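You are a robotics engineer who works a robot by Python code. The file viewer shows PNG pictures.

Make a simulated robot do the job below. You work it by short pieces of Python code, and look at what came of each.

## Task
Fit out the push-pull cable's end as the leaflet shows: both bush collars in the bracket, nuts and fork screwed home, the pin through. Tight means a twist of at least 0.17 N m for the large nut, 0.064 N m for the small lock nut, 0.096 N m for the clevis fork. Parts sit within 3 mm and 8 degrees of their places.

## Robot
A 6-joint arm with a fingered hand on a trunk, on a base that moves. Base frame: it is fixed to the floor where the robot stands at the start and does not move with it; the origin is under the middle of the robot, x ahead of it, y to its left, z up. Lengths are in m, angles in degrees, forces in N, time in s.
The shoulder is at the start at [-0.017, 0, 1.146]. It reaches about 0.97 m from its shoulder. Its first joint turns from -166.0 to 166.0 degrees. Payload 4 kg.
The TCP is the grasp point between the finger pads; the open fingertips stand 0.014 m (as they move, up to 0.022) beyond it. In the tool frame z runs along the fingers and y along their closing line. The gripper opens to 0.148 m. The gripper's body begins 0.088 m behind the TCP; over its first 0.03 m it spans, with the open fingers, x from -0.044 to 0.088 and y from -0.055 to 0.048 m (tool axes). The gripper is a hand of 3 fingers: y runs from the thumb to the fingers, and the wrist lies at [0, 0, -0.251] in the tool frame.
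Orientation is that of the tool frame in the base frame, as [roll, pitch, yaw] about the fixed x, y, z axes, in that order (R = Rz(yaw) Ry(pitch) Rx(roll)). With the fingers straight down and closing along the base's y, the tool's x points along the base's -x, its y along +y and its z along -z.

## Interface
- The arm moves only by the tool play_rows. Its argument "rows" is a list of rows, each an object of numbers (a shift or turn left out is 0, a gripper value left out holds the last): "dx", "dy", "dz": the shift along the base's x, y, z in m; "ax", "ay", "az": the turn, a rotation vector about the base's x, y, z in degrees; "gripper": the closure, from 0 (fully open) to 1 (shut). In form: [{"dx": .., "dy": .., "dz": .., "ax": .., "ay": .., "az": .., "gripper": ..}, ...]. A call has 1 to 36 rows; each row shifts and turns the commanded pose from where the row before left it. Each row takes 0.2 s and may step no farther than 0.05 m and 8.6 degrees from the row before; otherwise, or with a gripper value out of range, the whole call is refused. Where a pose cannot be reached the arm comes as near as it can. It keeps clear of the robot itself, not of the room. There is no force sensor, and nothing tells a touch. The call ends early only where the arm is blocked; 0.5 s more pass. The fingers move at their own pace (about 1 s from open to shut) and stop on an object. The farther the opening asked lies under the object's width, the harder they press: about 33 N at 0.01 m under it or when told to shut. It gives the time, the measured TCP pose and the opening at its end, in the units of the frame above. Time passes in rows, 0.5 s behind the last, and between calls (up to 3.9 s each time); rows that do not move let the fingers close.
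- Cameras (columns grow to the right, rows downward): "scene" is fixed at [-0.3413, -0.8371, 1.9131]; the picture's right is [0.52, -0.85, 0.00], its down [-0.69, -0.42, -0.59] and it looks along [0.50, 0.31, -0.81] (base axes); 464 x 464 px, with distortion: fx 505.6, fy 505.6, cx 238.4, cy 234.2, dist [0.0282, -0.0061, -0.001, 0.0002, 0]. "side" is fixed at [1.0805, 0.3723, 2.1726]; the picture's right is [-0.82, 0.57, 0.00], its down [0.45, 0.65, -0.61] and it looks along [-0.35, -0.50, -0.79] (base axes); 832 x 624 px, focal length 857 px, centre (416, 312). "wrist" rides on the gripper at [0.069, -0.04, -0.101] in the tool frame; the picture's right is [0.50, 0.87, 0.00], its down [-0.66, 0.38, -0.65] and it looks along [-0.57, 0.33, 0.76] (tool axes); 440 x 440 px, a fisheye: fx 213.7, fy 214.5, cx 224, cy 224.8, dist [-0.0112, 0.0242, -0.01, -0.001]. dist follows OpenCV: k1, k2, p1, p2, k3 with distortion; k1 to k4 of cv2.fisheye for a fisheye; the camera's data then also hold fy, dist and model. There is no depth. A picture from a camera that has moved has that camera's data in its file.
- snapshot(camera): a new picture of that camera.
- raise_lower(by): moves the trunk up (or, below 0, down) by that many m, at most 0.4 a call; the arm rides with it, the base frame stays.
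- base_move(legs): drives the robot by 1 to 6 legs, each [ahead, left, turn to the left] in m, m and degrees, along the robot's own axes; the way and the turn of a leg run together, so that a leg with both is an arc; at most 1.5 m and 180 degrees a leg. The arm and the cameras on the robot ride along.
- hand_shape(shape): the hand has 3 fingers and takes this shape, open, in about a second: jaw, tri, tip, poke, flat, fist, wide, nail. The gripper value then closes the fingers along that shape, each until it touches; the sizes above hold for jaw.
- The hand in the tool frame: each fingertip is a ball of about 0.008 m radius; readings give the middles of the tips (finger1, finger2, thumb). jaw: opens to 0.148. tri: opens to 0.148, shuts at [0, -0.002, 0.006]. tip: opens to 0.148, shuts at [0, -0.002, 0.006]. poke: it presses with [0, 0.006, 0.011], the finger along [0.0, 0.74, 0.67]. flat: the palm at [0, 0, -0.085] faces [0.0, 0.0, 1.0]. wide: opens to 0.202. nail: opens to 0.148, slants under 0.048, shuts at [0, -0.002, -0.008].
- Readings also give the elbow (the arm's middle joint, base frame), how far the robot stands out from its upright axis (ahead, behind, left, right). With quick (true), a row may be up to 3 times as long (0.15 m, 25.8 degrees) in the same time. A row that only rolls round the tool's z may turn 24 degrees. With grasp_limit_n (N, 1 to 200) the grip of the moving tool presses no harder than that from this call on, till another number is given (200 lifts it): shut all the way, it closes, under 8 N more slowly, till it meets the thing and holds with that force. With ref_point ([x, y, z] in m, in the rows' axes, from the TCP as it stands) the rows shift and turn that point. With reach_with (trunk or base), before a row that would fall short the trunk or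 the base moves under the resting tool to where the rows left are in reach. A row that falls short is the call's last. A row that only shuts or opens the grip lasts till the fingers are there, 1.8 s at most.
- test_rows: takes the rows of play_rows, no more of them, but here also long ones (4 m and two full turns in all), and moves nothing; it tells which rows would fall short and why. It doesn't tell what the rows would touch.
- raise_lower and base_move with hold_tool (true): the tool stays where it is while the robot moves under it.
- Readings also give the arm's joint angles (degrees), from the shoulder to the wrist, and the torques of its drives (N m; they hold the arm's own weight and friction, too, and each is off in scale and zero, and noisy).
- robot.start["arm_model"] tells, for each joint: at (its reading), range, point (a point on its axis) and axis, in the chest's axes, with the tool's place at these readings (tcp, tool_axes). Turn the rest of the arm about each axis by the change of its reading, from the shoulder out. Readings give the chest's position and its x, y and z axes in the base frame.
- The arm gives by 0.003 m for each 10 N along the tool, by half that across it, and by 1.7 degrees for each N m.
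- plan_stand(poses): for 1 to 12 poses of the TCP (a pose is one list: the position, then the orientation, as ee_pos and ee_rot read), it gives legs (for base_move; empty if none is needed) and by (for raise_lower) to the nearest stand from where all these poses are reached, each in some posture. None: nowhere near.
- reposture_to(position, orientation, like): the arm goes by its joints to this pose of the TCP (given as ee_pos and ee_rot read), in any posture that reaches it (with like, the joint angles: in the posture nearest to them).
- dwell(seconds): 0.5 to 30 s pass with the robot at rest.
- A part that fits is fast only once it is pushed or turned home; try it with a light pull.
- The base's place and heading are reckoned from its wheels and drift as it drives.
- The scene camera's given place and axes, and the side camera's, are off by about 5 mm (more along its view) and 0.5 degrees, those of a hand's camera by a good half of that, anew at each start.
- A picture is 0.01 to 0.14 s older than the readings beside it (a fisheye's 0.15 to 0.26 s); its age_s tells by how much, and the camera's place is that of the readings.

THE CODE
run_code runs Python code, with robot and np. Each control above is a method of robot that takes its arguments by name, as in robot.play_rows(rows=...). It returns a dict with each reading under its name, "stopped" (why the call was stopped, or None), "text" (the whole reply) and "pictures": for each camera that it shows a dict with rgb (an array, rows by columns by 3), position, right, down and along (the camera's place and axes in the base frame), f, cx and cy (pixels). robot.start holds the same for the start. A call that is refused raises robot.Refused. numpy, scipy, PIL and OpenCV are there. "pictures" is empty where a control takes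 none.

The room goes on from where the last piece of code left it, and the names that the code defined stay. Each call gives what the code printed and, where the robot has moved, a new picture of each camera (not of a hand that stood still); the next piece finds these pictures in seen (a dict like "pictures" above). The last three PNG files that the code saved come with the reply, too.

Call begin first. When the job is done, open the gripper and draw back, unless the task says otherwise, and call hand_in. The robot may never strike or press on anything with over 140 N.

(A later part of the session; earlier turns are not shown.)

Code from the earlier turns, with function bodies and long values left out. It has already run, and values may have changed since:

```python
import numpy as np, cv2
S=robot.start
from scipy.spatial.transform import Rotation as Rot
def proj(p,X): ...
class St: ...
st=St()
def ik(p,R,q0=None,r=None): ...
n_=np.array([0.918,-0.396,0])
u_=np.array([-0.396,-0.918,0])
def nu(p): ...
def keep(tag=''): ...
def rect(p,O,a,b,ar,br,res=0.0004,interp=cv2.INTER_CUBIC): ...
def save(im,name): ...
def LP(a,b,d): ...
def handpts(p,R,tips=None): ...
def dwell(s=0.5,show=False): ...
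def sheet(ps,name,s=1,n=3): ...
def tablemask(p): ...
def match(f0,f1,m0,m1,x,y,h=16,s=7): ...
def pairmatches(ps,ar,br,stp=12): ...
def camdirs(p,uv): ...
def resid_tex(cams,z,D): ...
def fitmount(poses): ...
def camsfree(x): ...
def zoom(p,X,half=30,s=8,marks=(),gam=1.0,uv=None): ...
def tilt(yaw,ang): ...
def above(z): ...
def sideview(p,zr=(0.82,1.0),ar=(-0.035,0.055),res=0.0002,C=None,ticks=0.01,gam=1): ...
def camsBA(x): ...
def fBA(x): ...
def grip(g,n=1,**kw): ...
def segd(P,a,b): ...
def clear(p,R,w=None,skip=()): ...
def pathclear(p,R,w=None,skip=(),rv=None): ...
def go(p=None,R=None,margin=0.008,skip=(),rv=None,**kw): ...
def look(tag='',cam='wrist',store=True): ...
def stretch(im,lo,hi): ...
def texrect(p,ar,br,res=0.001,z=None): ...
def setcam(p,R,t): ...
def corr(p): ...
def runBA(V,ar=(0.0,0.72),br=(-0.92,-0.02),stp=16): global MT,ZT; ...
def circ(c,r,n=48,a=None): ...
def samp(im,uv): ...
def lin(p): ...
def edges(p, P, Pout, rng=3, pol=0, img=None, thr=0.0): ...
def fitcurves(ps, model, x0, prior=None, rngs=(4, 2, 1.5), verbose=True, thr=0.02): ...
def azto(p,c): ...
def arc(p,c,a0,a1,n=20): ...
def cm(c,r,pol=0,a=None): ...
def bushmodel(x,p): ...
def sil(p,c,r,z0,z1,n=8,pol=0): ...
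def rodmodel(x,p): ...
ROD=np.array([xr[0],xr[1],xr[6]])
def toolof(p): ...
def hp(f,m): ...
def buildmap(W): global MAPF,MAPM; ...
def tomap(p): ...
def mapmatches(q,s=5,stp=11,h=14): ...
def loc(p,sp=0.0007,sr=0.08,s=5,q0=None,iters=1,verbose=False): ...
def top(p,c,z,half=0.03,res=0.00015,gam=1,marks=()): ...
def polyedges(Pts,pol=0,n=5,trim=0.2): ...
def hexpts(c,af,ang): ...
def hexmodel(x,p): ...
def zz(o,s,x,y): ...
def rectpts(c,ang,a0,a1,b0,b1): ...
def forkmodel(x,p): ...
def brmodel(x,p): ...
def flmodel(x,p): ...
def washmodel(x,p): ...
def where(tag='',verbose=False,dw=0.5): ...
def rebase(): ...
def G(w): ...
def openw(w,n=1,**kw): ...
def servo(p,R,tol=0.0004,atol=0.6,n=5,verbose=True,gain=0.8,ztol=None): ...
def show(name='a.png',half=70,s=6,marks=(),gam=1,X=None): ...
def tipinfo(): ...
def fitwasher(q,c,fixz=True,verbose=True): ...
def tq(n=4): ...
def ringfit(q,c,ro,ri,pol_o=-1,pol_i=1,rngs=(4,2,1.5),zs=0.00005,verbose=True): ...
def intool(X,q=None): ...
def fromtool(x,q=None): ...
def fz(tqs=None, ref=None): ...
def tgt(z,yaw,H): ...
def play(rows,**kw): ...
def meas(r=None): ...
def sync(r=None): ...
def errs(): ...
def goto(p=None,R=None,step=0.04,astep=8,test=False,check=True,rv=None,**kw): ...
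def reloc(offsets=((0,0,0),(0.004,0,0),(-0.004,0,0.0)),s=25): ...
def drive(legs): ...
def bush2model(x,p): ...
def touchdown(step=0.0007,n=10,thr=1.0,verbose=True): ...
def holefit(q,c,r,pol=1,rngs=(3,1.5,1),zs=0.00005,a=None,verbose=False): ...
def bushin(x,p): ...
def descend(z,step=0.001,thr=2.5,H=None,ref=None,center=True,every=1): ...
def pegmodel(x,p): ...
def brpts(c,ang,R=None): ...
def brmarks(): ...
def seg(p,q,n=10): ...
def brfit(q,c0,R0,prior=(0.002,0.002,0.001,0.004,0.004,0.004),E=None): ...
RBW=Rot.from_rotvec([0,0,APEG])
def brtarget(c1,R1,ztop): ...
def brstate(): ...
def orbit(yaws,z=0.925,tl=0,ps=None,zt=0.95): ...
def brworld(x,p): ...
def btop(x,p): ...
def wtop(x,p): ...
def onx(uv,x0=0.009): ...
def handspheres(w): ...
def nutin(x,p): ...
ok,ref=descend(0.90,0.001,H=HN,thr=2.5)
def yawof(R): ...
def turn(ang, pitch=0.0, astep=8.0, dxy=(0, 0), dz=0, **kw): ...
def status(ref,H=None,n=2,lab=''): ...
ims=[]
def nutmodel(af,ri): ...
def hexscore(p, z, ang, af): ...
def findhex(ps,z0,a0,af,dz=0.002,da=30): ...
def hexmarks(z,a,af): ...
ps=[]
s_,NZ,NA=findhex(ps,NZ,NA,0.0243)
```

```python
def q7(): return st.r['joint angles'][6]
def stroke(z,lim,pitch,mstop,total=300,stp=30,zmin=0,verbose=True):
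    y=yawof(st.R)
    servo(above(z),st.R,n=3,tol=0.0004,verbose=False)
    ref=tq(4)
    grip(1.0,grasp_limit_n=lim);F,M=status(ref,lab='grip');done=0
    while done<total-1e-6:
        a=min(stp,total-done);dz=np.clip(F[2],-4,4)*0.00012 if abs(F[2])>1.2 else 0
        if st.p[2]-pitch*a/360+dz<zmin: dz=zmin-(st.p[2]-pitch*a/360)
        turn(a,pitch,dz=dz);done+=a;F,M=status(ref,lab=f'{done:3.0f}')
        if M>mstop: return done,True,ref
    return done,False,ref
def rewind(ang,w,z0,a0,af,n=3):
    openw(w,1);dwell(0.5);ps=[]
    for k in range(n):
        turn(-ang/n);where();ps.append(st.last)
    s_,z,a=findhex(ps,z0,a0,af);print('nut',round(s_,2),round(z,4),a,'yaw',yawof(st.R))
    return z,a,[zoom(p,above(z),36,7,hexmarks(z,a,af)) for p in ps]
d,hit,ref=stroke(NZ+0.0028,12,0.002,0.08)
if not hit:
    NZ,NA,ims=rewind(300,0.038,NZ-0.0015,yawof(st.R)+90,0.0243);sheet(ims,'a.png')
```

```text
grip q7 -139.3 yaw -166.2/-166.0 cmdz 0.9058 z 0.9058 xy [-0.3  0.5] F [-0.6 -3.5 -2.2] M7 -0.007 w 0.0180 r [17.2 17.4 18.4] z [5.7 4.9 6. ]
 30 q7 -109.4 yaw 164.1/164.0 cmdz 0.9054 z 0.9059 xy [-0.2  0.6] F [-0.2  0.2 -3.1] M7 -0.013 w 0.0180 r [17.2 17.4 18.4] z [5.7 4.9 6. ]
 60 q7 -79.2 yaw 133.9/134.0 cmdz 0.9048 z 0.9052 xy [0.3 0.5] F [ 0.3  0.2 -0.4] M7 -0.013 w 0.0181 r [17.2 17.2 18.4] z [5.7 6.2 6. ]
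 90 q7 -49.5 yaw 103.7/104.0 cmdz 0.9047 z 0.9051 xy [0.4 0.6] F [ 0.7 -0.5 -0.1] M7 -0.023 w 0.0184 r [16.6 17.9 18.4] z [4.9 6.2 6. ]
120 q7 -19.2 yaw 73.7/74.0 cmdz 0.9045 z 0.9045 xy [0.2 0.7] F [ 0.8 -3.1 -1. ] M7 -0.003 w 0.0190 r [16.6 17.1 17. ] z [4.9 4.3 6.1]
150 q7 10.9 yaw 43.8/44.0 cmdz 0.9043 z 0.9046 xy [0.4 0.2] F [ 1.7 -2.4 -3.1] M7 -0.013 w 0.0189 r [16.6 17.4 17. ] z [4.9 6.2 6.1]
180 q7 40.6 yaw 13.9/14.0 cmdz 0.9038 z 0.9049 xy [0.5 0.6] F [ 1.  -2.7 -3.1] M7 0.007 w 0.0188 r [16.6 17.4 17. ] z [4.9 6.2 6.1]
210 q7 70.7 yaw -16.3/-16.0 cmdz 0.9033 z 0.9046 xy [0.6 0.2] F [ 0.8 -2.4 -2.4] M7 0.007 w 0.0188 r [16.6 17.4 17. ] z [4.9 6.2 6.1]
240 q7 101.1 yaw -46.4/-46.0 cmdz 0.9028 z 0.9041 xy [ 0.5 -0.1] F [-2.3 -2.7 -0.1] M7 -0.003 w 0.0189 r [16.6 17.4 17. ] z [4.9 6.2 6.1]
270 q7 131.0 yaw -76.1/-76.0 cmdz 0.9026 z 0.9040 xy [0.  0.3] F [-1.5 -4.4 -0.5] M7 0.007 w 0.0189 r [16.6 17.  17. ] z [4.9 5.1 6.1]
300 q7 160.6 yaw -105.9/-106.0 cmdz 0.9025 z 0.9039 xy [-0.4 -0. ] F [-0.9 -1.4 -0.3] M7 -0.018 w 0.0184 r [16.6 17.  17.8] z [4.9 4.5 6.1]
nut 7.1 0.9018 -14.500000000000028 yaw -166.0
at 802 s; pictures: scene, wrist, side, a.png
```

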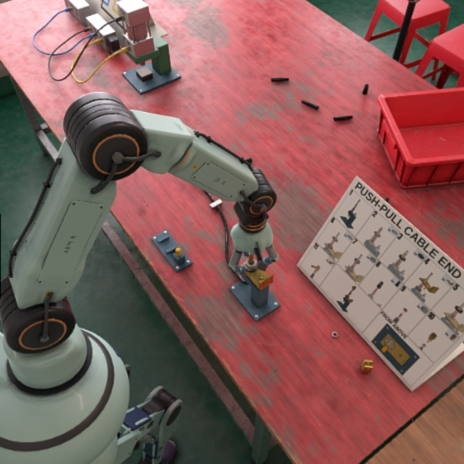

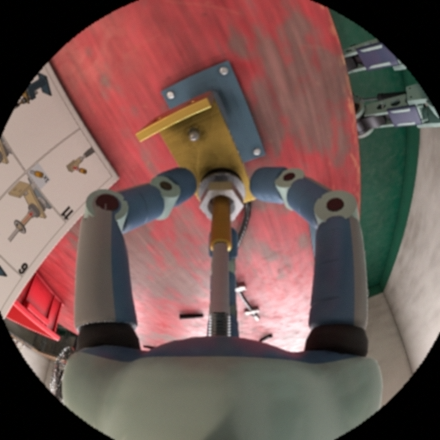

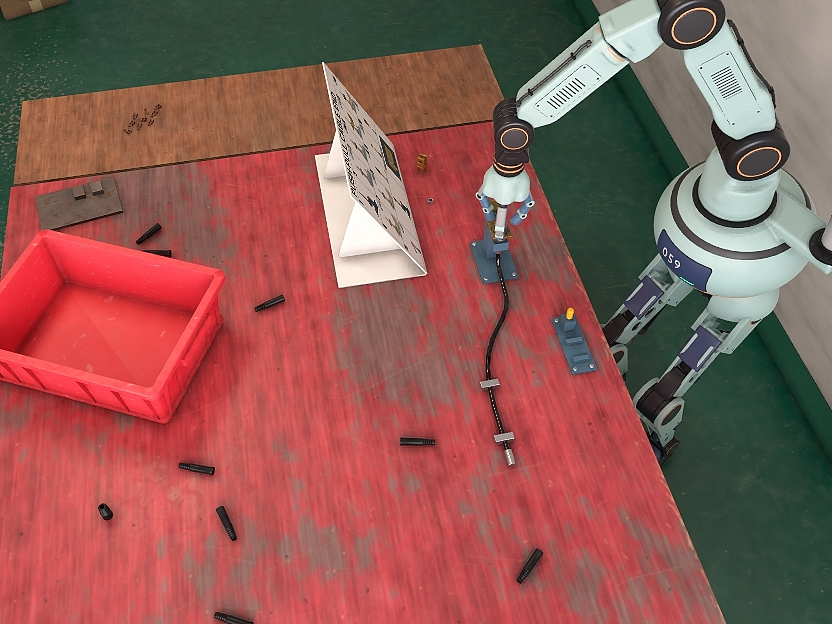

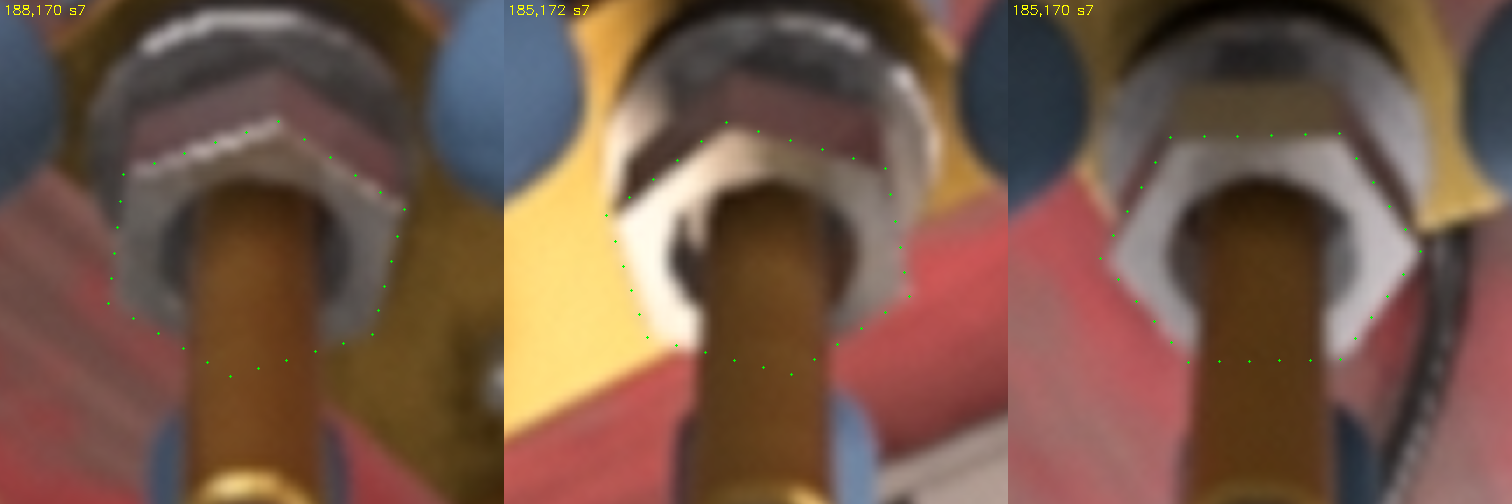

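```python
for k in range(5):
    d,hit,ref=stroke(max(NZ+0.0028,0.9018),10,0.0015,0.06,zmin=0.9008,stp=30 if NZ>0.8992 else 15)
    if hit: break
    NZ,NA,ims=rewind(300,0.038,NZ-0.00125,yawof(st.R)+90,0.0243);sheet(ims,'a.png')
print(hit,d)
show('b.png',s=8,half=45)
```

```text
grip q7 -139.8 yaw -166.1/-166.0 cmdz 0.9046 z 0.9042 xy [0.1 0.7] F [ 1.4 -0.1 -1.1] M7 -0.010 w 0.0215 r [18.5 16.4 16.9] z [5.1 6.2 5.6]
 30 q7 -109.2 yaw 163.8/164.0 cmdz 0.9045 z 0.9048 xy [ 0.4 -0.5] F [ 2.5 -1.6 -1.2] M7 0.015 w 0.0205 r [17.5 16.4 17.9] z [4.5 6.2 6. ]
 60 q7 -79.5 yaw 133.7/134.0 cmdz 0.9042 z 0.9044 xy [ 0.8 -0.5] F [ 1.1 -0.8 -0.5] M7 -0.005 w 0.0207 r [18.2 16.6 18.8] z [5.4 6.2 6.1]
 90 q7 -49.5 yaw 103.8/104.0 cmdz 0.9041 z 0.9039 xy [ 0.2 -0.5] F [ 1.1 -2.8 -0.6] M7 0.010 w 0.0209 r [17.3 16.9 17.9] z [5.4 4.9 4.8]
120 q7 -19.6 yaw 73.8/74.0 cmdz 0.9040 z 0.9038 xy [-0.2 -0.5] F [ 0.8 -2.3  0.6] M7 -0.020 w 0.0212 r [18.4 16.9 17.7] z [5.9 4.9 4.3]
150 q7 10.4 yaw 44.0/44.0 cmdz 0.9038 z 0.9035 xy [-0.6 -0.4] F [ 0.3 -3.3 -0.1] M7 0.015 w 0.0215 r [18.6 16.6 17.7] z [6.2 4.9 4.3]
180 q7 40.7 yaw 13.6/14.0 cmdz 0.9037 z 0.9038 xy [-0.5  0.2] F [-1.9 -2.5 -0.3] M7 0.020 w 0.0208 r [18.1 16.8 17.7] z [6.7 5.  4.3]
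210 q7 70.5 yaw -16.3/-16.0 cmdz 0.9036 z 0.9040 xy [-0.7  0.5] F [-2.5 -1.4 -2.9] M7 0.010 w 0.0208 r [18.3 16.8 16.8] z [5.9 5.  5.2]
240 q7 100.9 yaw -46.3/-46.0 cmdz 0.9031 z 0.9037 xy [-0.3  0.8] F [-3.1 -1.2 -3. ] M7 0.010 w 0.0208 r [18.3 16.8 16.9] z [5.9 5.  5.7]
270 q7 131.0 yaw -76.3/-76.0 cmdz 0.9026 z 0.9036 xy [-0.2  0.6] F [-1.8  2.5 -1.4] M7 0.020 w 0.0209 r [17.2 16.8 18.2] z [5.6 5.  5.4]
300 q7 160.7 yaw -106.3/-106.0 cmdz 0.9023 z 0.9032 xy [-0.   0.7] F [ 0.1  1.6 -0.6] M7 -0.020 w 0.0218 r [18.4 16.8 18.2] z [5.8 5.  5.4]
nut 7.01 0.9003 -13.500000000000028 yaw -166.0
grip q7 -139.2 yaw -166.1/-166.0 cmdz 0.9031 z 0.9032 xy [ 0.1 -0.1] F [ 0.2 -0.7 -1.7] M7 -0.012 w 0.0212 r [18.5 16.9 18.2] z [6.3 5.6 4.9]
 30 q7 -109.3 yaw 164.0/164.0 cmdz 0.9028 z 0.9035 xy [0.3 0.1] F [ 0.8 -0.1  0.5] M7 -0.007 w 0.0209 r [17.7 16.9 18.2] z [5.8 5.6 4.9]
 60 q7 -79.2 yaw 133.7/134.0 cmdz 0.9027 z 0.9032 xy [ 0.3 -0.1] F [ 0.4 -0.5 -0.1] M7 -0.012 w 0.0206 r [17.7 16.2 18. ] z [5.8 5.7 5.8]
 90 q7 -49.6 yaw 104.0/104.0 cmdz 0.9026 z 0.9027 xy [ 0.3 -0.1] F [ 0.6  0.  -0.4] M7 0.003 w 0.0213 r [17.9 16.6 18. ] z [6.  6.  5.8]
120 q7 -19.6 yaw 73.8/74.0 cmdz 0.9024 z 0.9025 xy [-0.1 -0.2] F [ 0.7 -0.4  0.3] M7 -0.002 w 0.0211 r [17.9 15.9 18. ] z [6.  4.5 5. ]
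150 q7 10.0 yaw 43.9/44.0 cmdz 0.9023 z 0.9024 xy [-0.  -0.4] F [ 0.2  0.2 -0.3] M7 0.008 w 0.0210 r [17.9 17.9 17.7] z [6.  6.  5.8]
180 q7 39.9 yaw 13.8/14.0 cmdz 0.9022 z 0.9028 xy [0.3 0.1] F [ 0.  -0.2 -0.1] M7 -0.002 w 0.0211 r [17.1 17.9 17.7] z [5.7 6.  5.8]
210 q7 70.6 yaw -16.2/-16.0 cmdz 0.9021 z 0.9028 xy [-0.1  0.3] F [ 0.5 -0.1 -2.3] M7 0.003 w 0.0206 r [17.7 16.9 17.7] z [5.5 5.8 5.8]
240 q7 100.4 yaw -46.3/-46.0 cmdz 0.9017 z 0.9020 xy [-0.2  0.2] F [ 0.3 -0.9  0.2] M7 0.013 w 0.0209 r [17.8 16.6 18. ] z [6.  6.3 4.8]
270 q7 130.0 yaw -76.1/-76.0 cmdz 0.9016 z 0.9020 xy [-0.1  0.1] F [ 0.2 -0.2 -0.1] M7 -0.007 w 0.0209 r [17.  17.6 18. ] z [6.1 6.4 4.8]
300 q7 160.2 yaw -106.3/-106.0 cmdz 0.9014 z 0.9019 xy [-0.2  0. ] F [-0.1 -0.   0.1] M7 0.017 w 0.0209 r [17.  17.6 18. ] z [5.9 6.4 4.8]
nut 6.94 0.8991 -14.000000000000028 yaw -166.0
grip q7 -140.1 yaw -166.1/-166.0 cmdz 0.9019 z 0.9015 xy [ 0.1 -0.3] F [-0.5 -0.4 -2.5] M7 0.025 w 0.0220 r [18.1 16.9 17.9] z [5.1 5.7 5.2]
 15 q7 -125.7 yaw 179.3/179.0 cmdz 0.9015 z 0.9012 xy [ 0.  -0.4] F [-0.5  0.4 -0.5] M7 0.005 w 0.0222 r [18.4 17.4 16.6] z [5.9 5.  5.1]
 30 q7 -110.6 yaw 164.3/164.0 cmdz 0.9015 z 0.9016 xy [ 0.2 -0.3] F [-0.1 -0.  -2.6] M7 0.010 w 0.0222 r [18.4 17.4 16.6] z [5.9 5.  5.1]
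 45 q7 -94.7 yaw 148.9/149.0 cmdz 0.9011 z 0.9011 xy [ 0.1 -0.6] F [ 0.1  0.  -0. ] M7 0.010 w 0.0223 r [18.1 17.4 16.5] z [5.3 5.  5.2]
 60 q7 -79.9 yaw 134.1/134.0 cmdz 0.9010 z 0.9010 xy [ 0.  -0.1] F [-0.2  0.1  0.7] M7 0.020 w 0.0216 r [17.4 18.1 17.8] z [5.3 4.7 4.9]
 75 q7 -64.7 yaw 119.0/119.0 cmdz 0.9010 z 0.9009 xy [0.  0.2] F [ 0.1 -2.5 -0.3] M7 -0.005 w 0.0218 r [17.4 16.5 17.8] z [5.3 5.1 4.9]
 90 q7 -49.7 yaw 104.0/104.0 cmdz 0.9009 z 0.9007 xy [-0.2 -0.1] F [ 0.5 -0.7  0.1] M7 -0.005 w 0.0226 r [17.4 17.6 17.8] z [5.5 5.1 4.9]
105 q7 -34.8 yaw 89.1/89.0 cmdz 0.9009 z 0.9006 xy [-0.1 -0.2] F [ 0.  -0.4  0. ] M7 0.005 w 0.0226 r [18.3 17.6 17.8] z [5.2 5.1 4.9]
120 q7 -19.8 yaw 74.2/74.0 cmdz 0.9008 z 0.9006 xy [0.4 0.2] F [-0.7 -0.6  0. ] M7 0.020 w 0.0219 r [17.9 18.  17.8] z [6.3 5.2 4.9]
135 q7 -4.7 yaw 59.2/59.0 cmdz 0.9008 z 0.9006 xy [0.5 0.3] F [-2.  -1.7 -0.4] M7 0.020 w 0.0223 r [17.3 17.5 17.8] z [4.9 4.9 4.9]
150 q7 10.3 yaw 44.3/44.0 cmdz 0.9008 z 0.9004 xy [ 0.3 -0.1] F [-1.2 -0.6 -0.6] M7 0.000 w 0.0225 r [17.5 17.8 17.8] z [5.9 5.  4.9]
165 q7 25.3 yaw 29.2/29.0 cmdz 0.9008 z 0.9005 xy [ 0. -0.] F [-0.2 -0.  -2.5] M7 0.015 w 0.0225 r [17.5 17.9 17.8] z [5.9 5.4 4.9]
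180 q7 40.2 yaw 14.2/14.0 cmdz 0.9008 z 0.9007 xy [0.2 0.1] F [-0.4 -0.5 -2.4] M7 0.015 w 0.0225 r [17.9 17.9 17.8] z [4.8 5.4 4.9]
195 q7 55.1 yaw -0.8/-1.0 cmdz 0.9008 z 0.9005 xy [0.2 0.2] F [ 0.2 -0.3 -0.6] M7 0.015 w 0.0222 r [17.3 17.9 17.8] z [5.8 5.4 4.9]
210 q7 70.4 yaw -16.0/-16.0 cmdz 0.9008 z 0.9004 xy [0.1 0.2] F [-0.2 -0.1 -0.1] M7 0.005 w 0.0222 r [17.3 17.9 17.8] z [5.8 5.4 4.9]
225 q7 85.1 yaw -30.7/-31.0 cmdz 0.9008 z 0.9008 xy [0.2 0.2] F [ 0.  -0.1 -2.2] M7 -0.005 w 0.0221 r [17.3 17.8 17.8] z [5.8 5.4 4.9]
240 q7 100.3 yaw -45.9/-46.0 cmdz 0.9008 z 0.9002 xy [0. 0.] F [ 0.2  0.1 -0.5] M7 0.010 w 0.0226 r [17.9 17.4 17.8] z [5.  5.3 4.9]
255 q7 115.1 yaw -61.0/-61.0 cmdz 0.9008 z 0.9003 xy [-0.1 -0. ] F [ 0.6  0.4 -0.7] M7 -0.005 w 0.0227 r [17.9 17.4 17.8] z [5.  5.3 4.9]
270 q7 129.8 yaw -75.8/-76.0 cmdz 0.9008 z 0.9004 xy [ 0.2 -0.1] F [-1.3  2.1 -2.5] M7 0.010 w 0.0226 r [17.3 18.4 17.5] z [4.8 5.2 5.3]
285 q7 145.0 yaw -91.0/-91.0 cmdz 0.9008 z 0.8999 xy [ 0.2 -0. ] F [ 0.1  0.5 -1.3] M7 0.005 w 0.0234 r [18.4 17.2 18.2] z [3.9 4.4 4.7]
300 q7 160.0 yaw -106.0/-106.0 cmdz 0.9008 z 0.9004 xy [ 0.  -0.1] F [-0.9 -0.6 -2.1] M7 0.010 w 0.0223 r [17.6 17.8 18.2] z [6.5 5.2 4.7]
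nut 7.0 0.8978 -13.000000000000028 yaw -166.0
grip q7 -139.7 yaw -166.1/-166.0 cmdz 0.9018 z 0.9018 xy [ 0.7 -0.8] F [-0.2 -2.1 -0.7] M7 0.030 w 0.0171 r [17.9 17.5 17. ] z [5.5 6.1 7.2]
 15 q7 -124.6 yaw 178.9/179.0 cmdz 0.9017 z 0.9021 xy [ 0.5 -1. ] F [ 0.1 -0.3  0.1] M7 0.005 w 0.0168 r [18.1 17.5 17. ] z [6.6 6.1 7.2]
 30 q7 -110.5 yaw 164.2/164.0 cmdz 0.9017 z 0.9022 xy [ 0.3 -1. ] F [-0.6 -0.1 -0.1] M7 0.010 w 0.0165 r [18.3 17.5 17. ] z [6.5 6.1 7.2]
 45 q7 -95.1 yaw 149.1/149.0 cmdz 0.9016 z 0.9019 xy [ 0.3 -0.9] F [-1.3 -0.4 -0.5] M7 0.010 w 0.0175 r [18.3 17.6 16.6] z [5.7 5.2 5.1]
 60 q7 -79.9 yaw 134.0/134.0 cmdz 0.9015 z 0.9018 xy [-0.  -0.8] F [-0.9 -0.3 -0.8] M7 0.010 w 0.0170 r [18.3 18.6 17.1] z [6.4 6.5 7. ]
 75 q7 -64.9 yaw 119.1/119.0 cmdz 0.9015 z 0.9016 xy [ 0.1 -0.7] F [-1.5  1.2 -0.5] M7 -0.045 w 0.0171 r [17.8 16.7 17.1] z [7.3 4.3 7. ]
 90 q7 -49.6 yaw 103.9/104.0 cmdz 0.9014 z 0.9014 xy [-0.2 -0.3] F [-2.5 -0.9 -0.4] M7 0.045 w 0.0170 r [17.8 16.8 17.2] z [5.7 5.1 6.7]
105 q7 -34.4 yaw 89.1/89.0 cmdz 0.9014 z 0.9014 xy [-0.  -0.6] F [-1.9  1.1  0.1] M7 0.015 w 0.0160 r [17.8 16.8 17.2] z [5.7 5.1 6.7]
120 q7 -19.6 yaw 74.2/74.0 cmdz 0.9013 z 0.9011 xy [-0.6 -0.1] F [-0.9  0.2  1.2] M7 -0.010 w 0.0167 r [18.4 17.3 16.9] z [6.4 5.8 6.7]
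135 q7 -4.1 yaw 58.9/59.0 cmdz 0.9014 z 0.9013 xy [-0.2 -0. ] F [-1.2  2.4 -0.6] M7 0.020 w 0.0171 r [18.2 16.5 17.6] z [6.1 4.3 6.6]
150 q7 10.4 yaw 44.2/44.0 cmdz 0.9013 z 0.9012 xy [-0.5  0. ] F [-0.2  1.  -0.4] M7 0.055 w 0.0177 r [18.2 17.6 17.5] z [6.1 4.6 6.1]
165 q7 25.5 yaw 29.1/29.0 cmdz 0.9013 z 0.9011 xy [-0.5  0.3] F [-0.7  1.1 -0.4] M7 0.065 w 0.0180 r [18.  17.2 17.5] z [6.  5.3 6.1]
True 165
at 960 s; pictures: scene, wrist, side, a.png, b.png
```

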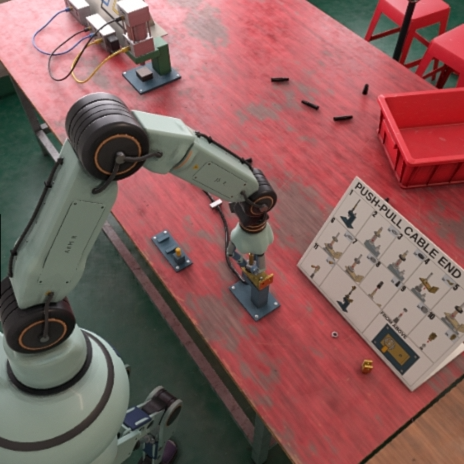

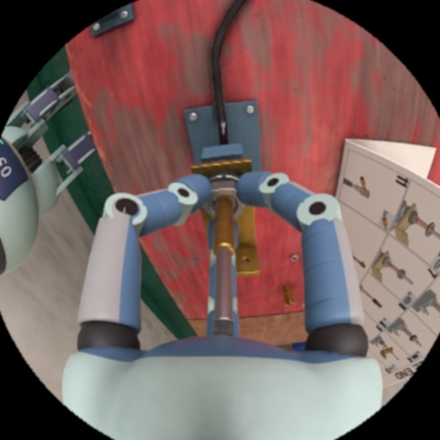

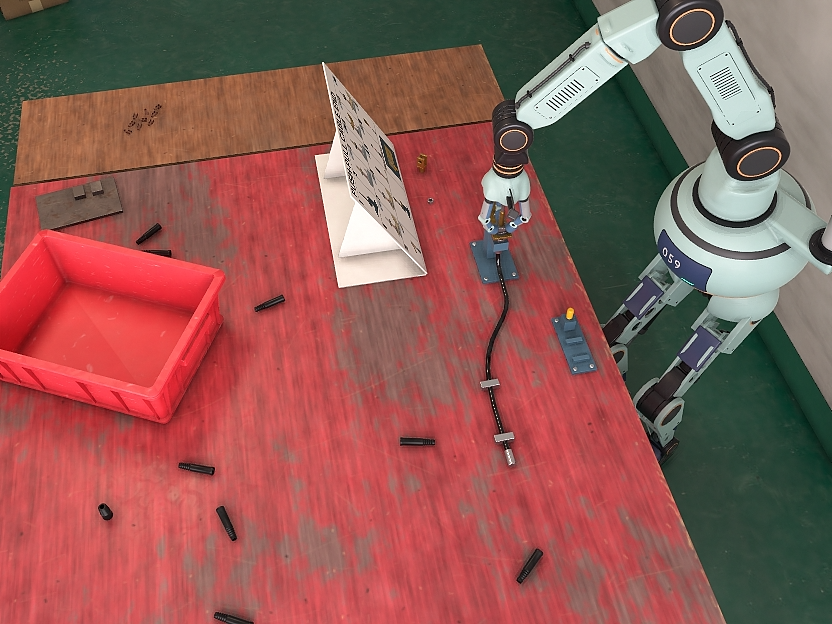

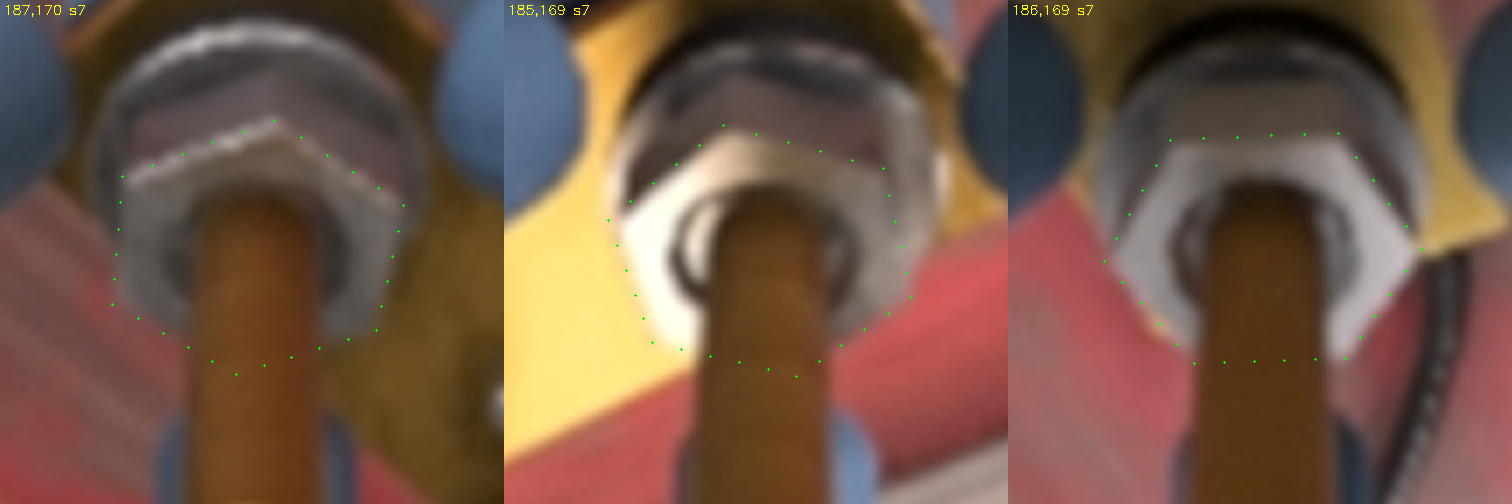

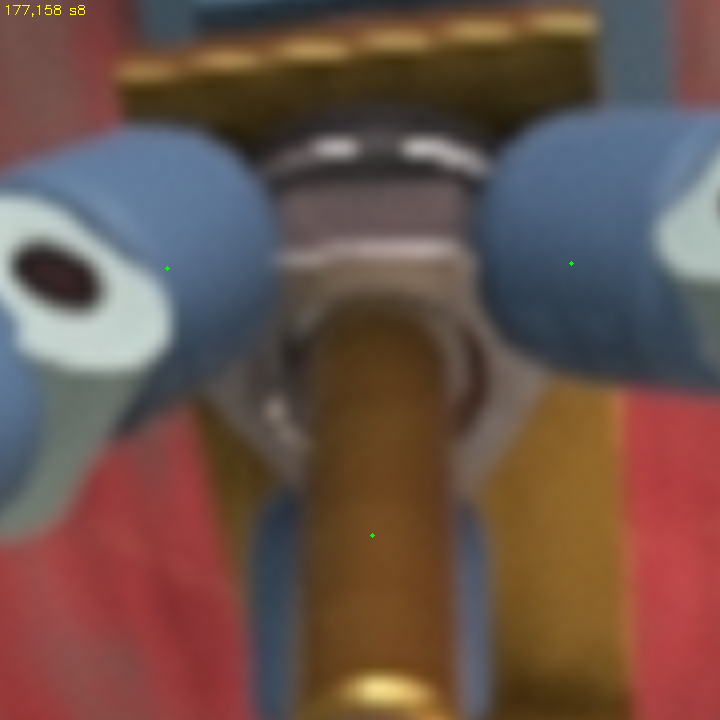

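```python
grip(1.0,grasp_limit_n=28);NZ=0.897;ims=[]
def tighten(ref,target,z,af,stp=6,n=14,nt=6,pitch=0.0):
    ims=[];log=[]
    for i in range(n):
        turn(stp,pitch,astep=3);F,M=status(ref,n=nt,lab=str(i))
        s_,zz_,a=findhex([st.last],z,yawof(st.R)+90+3,af,dz=0.0004,da=20)
        lag=a-(yawof(toolof(st.last)[1])+90);print('     nut angle',round(a,1),'lag',round(lag,1));log.append((a,M))
        ims.append(zoom(st.last,above(z),32,6,hexmarks(zz_,a,af)))
        if M>target or lag>14: break
    return ims,log
F,M=status(ref,n=6)
ims,log=tighten(ref,0.25,NZ,0.0243,n=12)
sheet(ims[-8:],'a.png',n=4)
```

```text
q7 25.4 yaw 29.2/29.0 cmdz 0.9013 z 0.9008 xy [-0.4  0.2] F [-1.1  2.4 -2.8] M7 0.032 w 0.0173 r [16.9 16.8 15.8] z [6.5 5.1 6.3]
0 q7 31.4 yaw 23.1/23.0 cmdz 0.9013 z 0.9008 xy [-0.7  0.9] F [-1.4  2.7 -2.7] M7 0.098 w 0.0173 r [16.9 17.1 15.8] z [6.3 5.5 6.3]
     nut angle 119.0 lag 5.9
1 q7 36.9 yaw 17.2/17.0 cmdz 0.9013 z 0.9010 xy [-0.2  0.8] F [-1.3  2.5 -2.7] M7 0.138 w 0.0174 r [17.5 16.9 15.8] z [6.  5.1 6.3]
     nut angle 113.0 lag 5.8
2 q7 42.9 yaw 11.1/11.0 cmdz 0.9013 z 0.9009 xy [-0.2  1. ] F [-1.1  2.7 -3. ] M7 0.148 w 0.0172 r [17.5 16.9 15.8] z [6.  5.1 6.3]
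     nut angle 106.5 lag 5.4
3 q7 48.9 yaw 5.2/5.0 cmdz 0.9013 z 0.9010 xy [-0.   1.1] F [-1.   2.6 -2.9] M7 0.137 w 0.0172 r [17.2 16.9 15.8] z [6.3 5.1 6.3]
     nut angle 99.5 lag 4.3
4 q7 54.8 yaw -0.7/-1.0 cmdz 0.9013 z 0.9008 xy [-0.2  1.1] F [-1.1  2.5 -2.8] M7 0.162 w 0.0172 r [17.2 17.8 15.8] z [6.3 5.7 6.3]
     nut angle 94.0 lag 4.7
5 q7 61.1 yaw -6.7/-7.0 cmdz 0.9013 z 0.9009 xy [0.1 0.9] F [-0.9  2.6 -2.7] M7 0.192 w 0.0172 r [16.9 16.1 15.8] z [6.1 4.9 6.3]
     nut angle 90.0 lag 6.7
6 q7 66.4 yaw -12.5/-13.0 cmdz 0.9013 z 0.9009 xy [0.2 0.9] F [-1.4  2.3 -2.7] M7 0.208 w 0.0172 r [16.9 16.1 15.8] z [6.1 4.9 6.3]
     nut angle 83.5 lag 6.0
7 q7 72.9 yaw -18.8/-19.0 cmdz 0.9013 z 0.9010 xy [0.1 1. ] F [-0.4  1.9 -3.5] M7 0.227 w 0.0170 r [17.5 16.9 15.8] z [5.9 5.3 6.3]
     nut angle 81.0 lag 9.8
8 q7 79.0 yaw -24.7/-25.0 cmdz 0.9013 z 0.9008 xy [0.3 0.6] F [ 0.8  4.  -3.2] M7 0.228 w 0.0172 r [16.2 16.9 15.8] z [6.3 5.3 6.3]
     nut angle 72.0 lag 6.7
9 q7 84.8 yaw -30.7/-31.0 cmdz 0.9013 z 0.9008 xy [0.4 0.6] F [ 0.1  4.3 -3.3] M7 0.228 w 0.0172 r [16.2 17.2 15.8] z [6.3 4.2 6.3]
     nut angle 67.5 lag 8.2
10 q7 90.8 yaw -36.7/-37.0 cmdz 0.9013 z 0.9008 xy [0.6 0.6] F [ 0.9  4.3 -3.6] M7 0.250 w 0.0169 r [16.2 17.8 15.8] z [6.3 5.  6.3]
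     nut angle 55.0 lag 1.7
11 q7 96.9 yaw -42.6/-43.0 cmdz 0.9013 z 0.9009 xy [0.7 0.7] F [-0.4  1.1 -3.5] M7 0.257 w 0.0174 r [17.4 17.1 15.8] z [5.8 5.1 6.3]
     nut angle 56.0 lag 8.6
at 1012 s; pictures: scene, wrist, side, a.png
```

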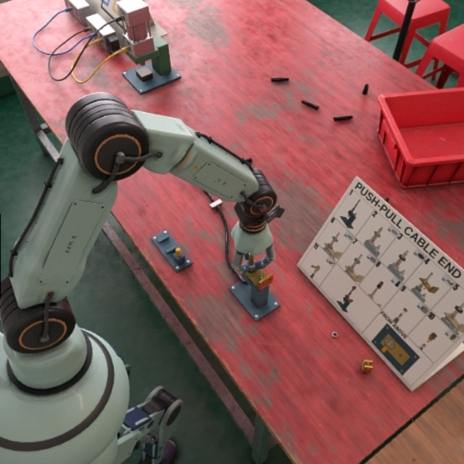

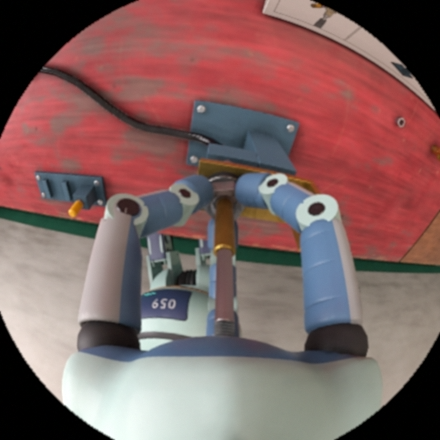

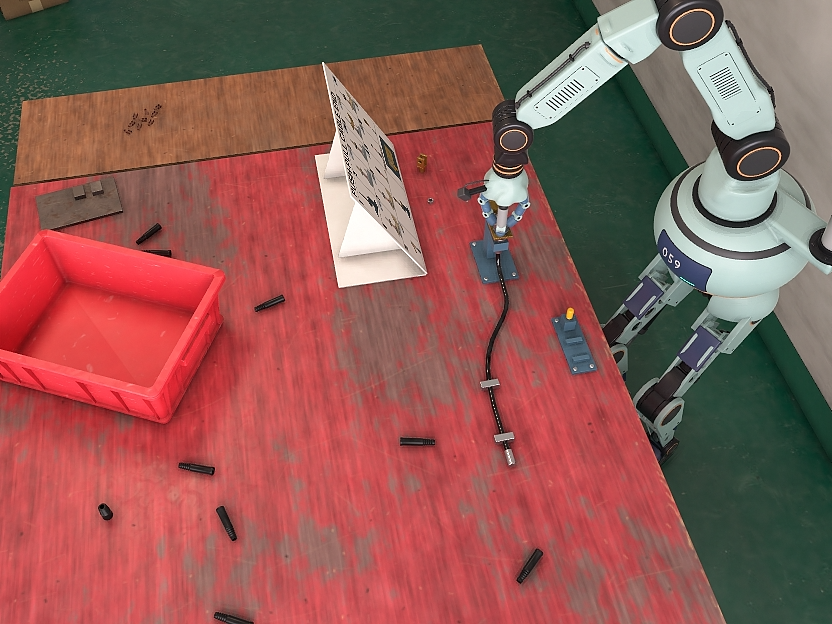

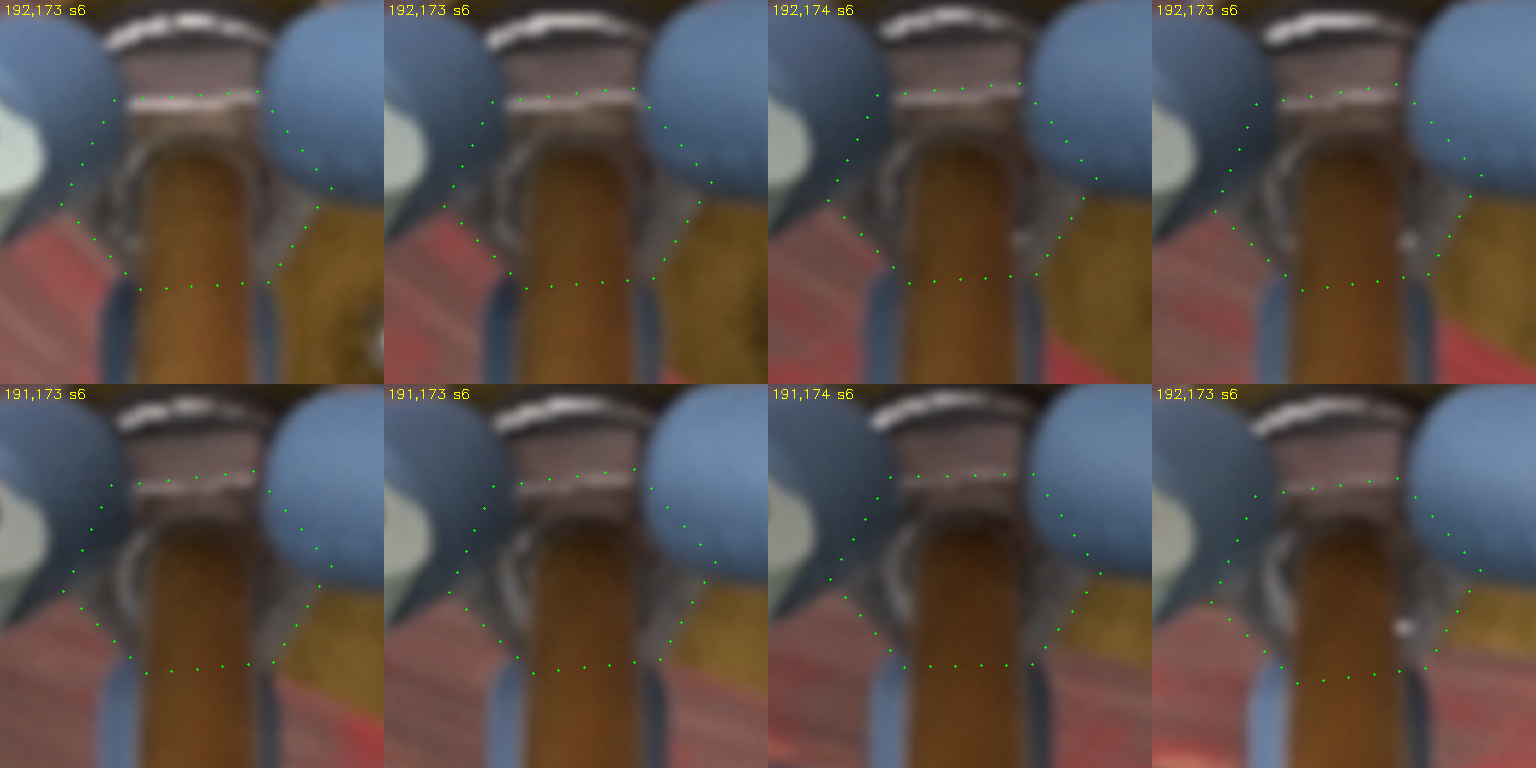

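```python
turn(8,astep=3);T1=tq(10)
openw(0.04,1);dwell(0.8);T0=tq(10);print('final twist',T1[6]-T0[6],'zero',T0[6],'ref',ref[6])
goto(above(0.935),step=0.012);openw(0.10,1)
ps=orbit([-54,36,126],0.93);s_,NZ,NA=findhex(ps,0.897,47,0.0243);print(s_,NZ,NA)
orbit([20,-54],tl=33,ps=ps,zt=0.955)
sheet([zoom(p,above(0.89),40,6,hexmarks(NZ,NA,0.0243),gam=0.8) for p in ps],'a.png')
xw=fitcurves(ps,brworld,[ROD[0],ROD[1],0.877,0,0,0],rngs=(2.5,1.5,1));print(RBW.inv().apply(np.degrees(xw[3:6]*10)))
goto(above(1.04),step=0.03)
```

```text
final twist 0.26899999999999996 zero 0.026000000000000002 ref 0.024999999999999998
5.7310567 0.8964999999999999 46.5
fit [ 0.2458 -0.5208  0.8776 -0.0008  0.0015  0.0005] med 0.21 n 186
[-0.5999 -0.7264  0.2914]
at 1050 s; pictures: scene, wrist, side, a.png
```

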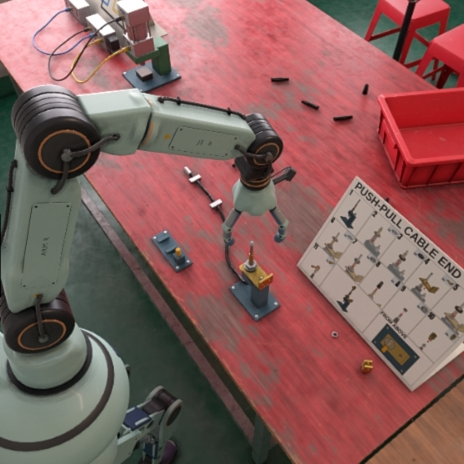

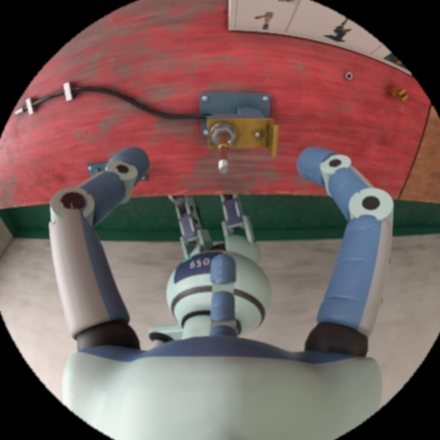

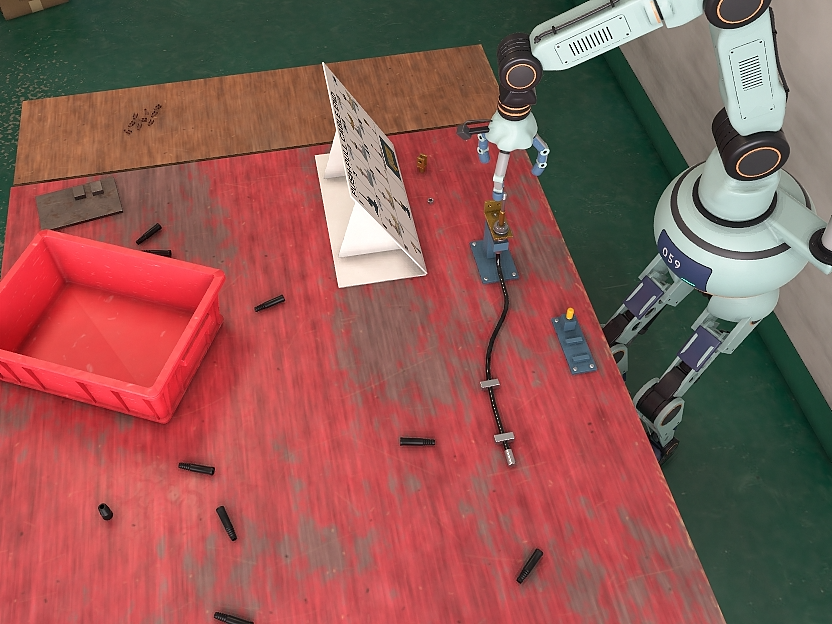

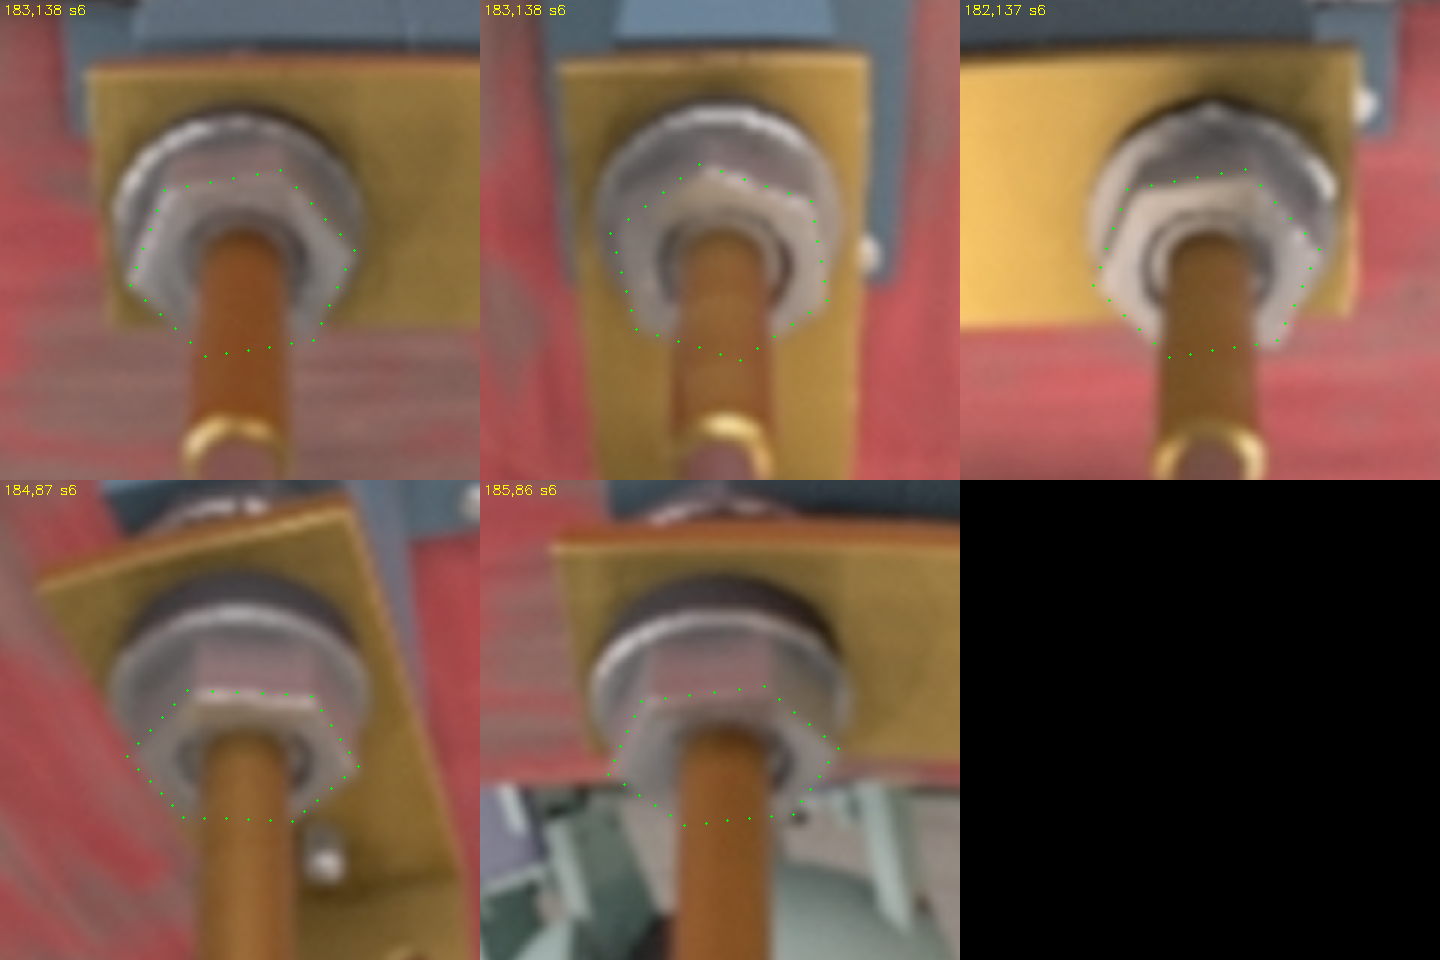

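```python
openw(0.147,1)
go([0.28,-0.62,1.22],20);PAN=[]
for yaw in (30,80,130,180):
    goto(R=yaw);goto(R=tilt(yaw,28));dwell();PAN.append(tomap(corr(look('pan',store=False))));goto(R=yaw)
def persp(p,az,el,fov=90,n=600,h=450):
    f=n/2/np.tan(np.radians(fov/2));a=np.radians(az);e=np.radians(el)
    z=np.array([np.cos(a)*np.cos(e),np.sin(a)*np.cos(e),np.sin(e)]);x=np.array([np.sin(a),-np.cos(a),0]);y=np.cross(z,x)
    U,Vv=np.meshgrid(np.arange(n)-n/2,np.arange(h)-h/2)
    X=p['position']+(U[...,None]*x+Vv[...,None]*y)/f+z
    uv=proj(p,X.reshape(-1,3)).reshape(h,n,2).astype(np.float32)
    return cv2.remap(p['rgb'],uv[...,0],uv[...,1],cv2.INTER_CUBIC)
sheet([persp(p,y+210,-25,100,800,600) for p,y in zip(PAN,(30,80,130,180))],'a.png',n=2)
def floorview(p,nr=(-1,3.5),ur=(-2.5,3.2),res=0.008,z=0):
    im=rect(p,[0,0,z],n_,-u_,nr,(-ur[1],-ur[0]),res,cv2.INTER_LINEAR).copy()
    def px(n,u): return (int((n-nr[0])/res),int((u-ur[0])/res))
    for k in np.arange(np.ceil(nr[0]),nr[1],1): cv2.line(im,px(k,ur[0]),px(k,ur[1]),(255,255,0),1);cv2.putText(im,f'n{k:.0f}',(px(k,0)[0]+2,12),0,0.4,(255,255,0))
    for k in np.arange(np.ceil(ur[0]),ur[1],1): cv2.line(im,px(nr[0],k),px(nr[1],k),(255,255,0),1);cv2.putText(im,f'u{k:.0f}',(2,px(0,k)[1]-2),0,0.4,(255,255,0))
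    cv2.rectangle(im,px(0.26,-1.3),px(1.48,1.17),(0,255,255),1)
    return im
sheet([floorview(S['pictures']['side']),floorview(S['pictures']['scene']),floorview(PAN[0])],'b.png')
```

```text
at 1070 s; pictures: scene, wrist, side, a.png, b.png
```

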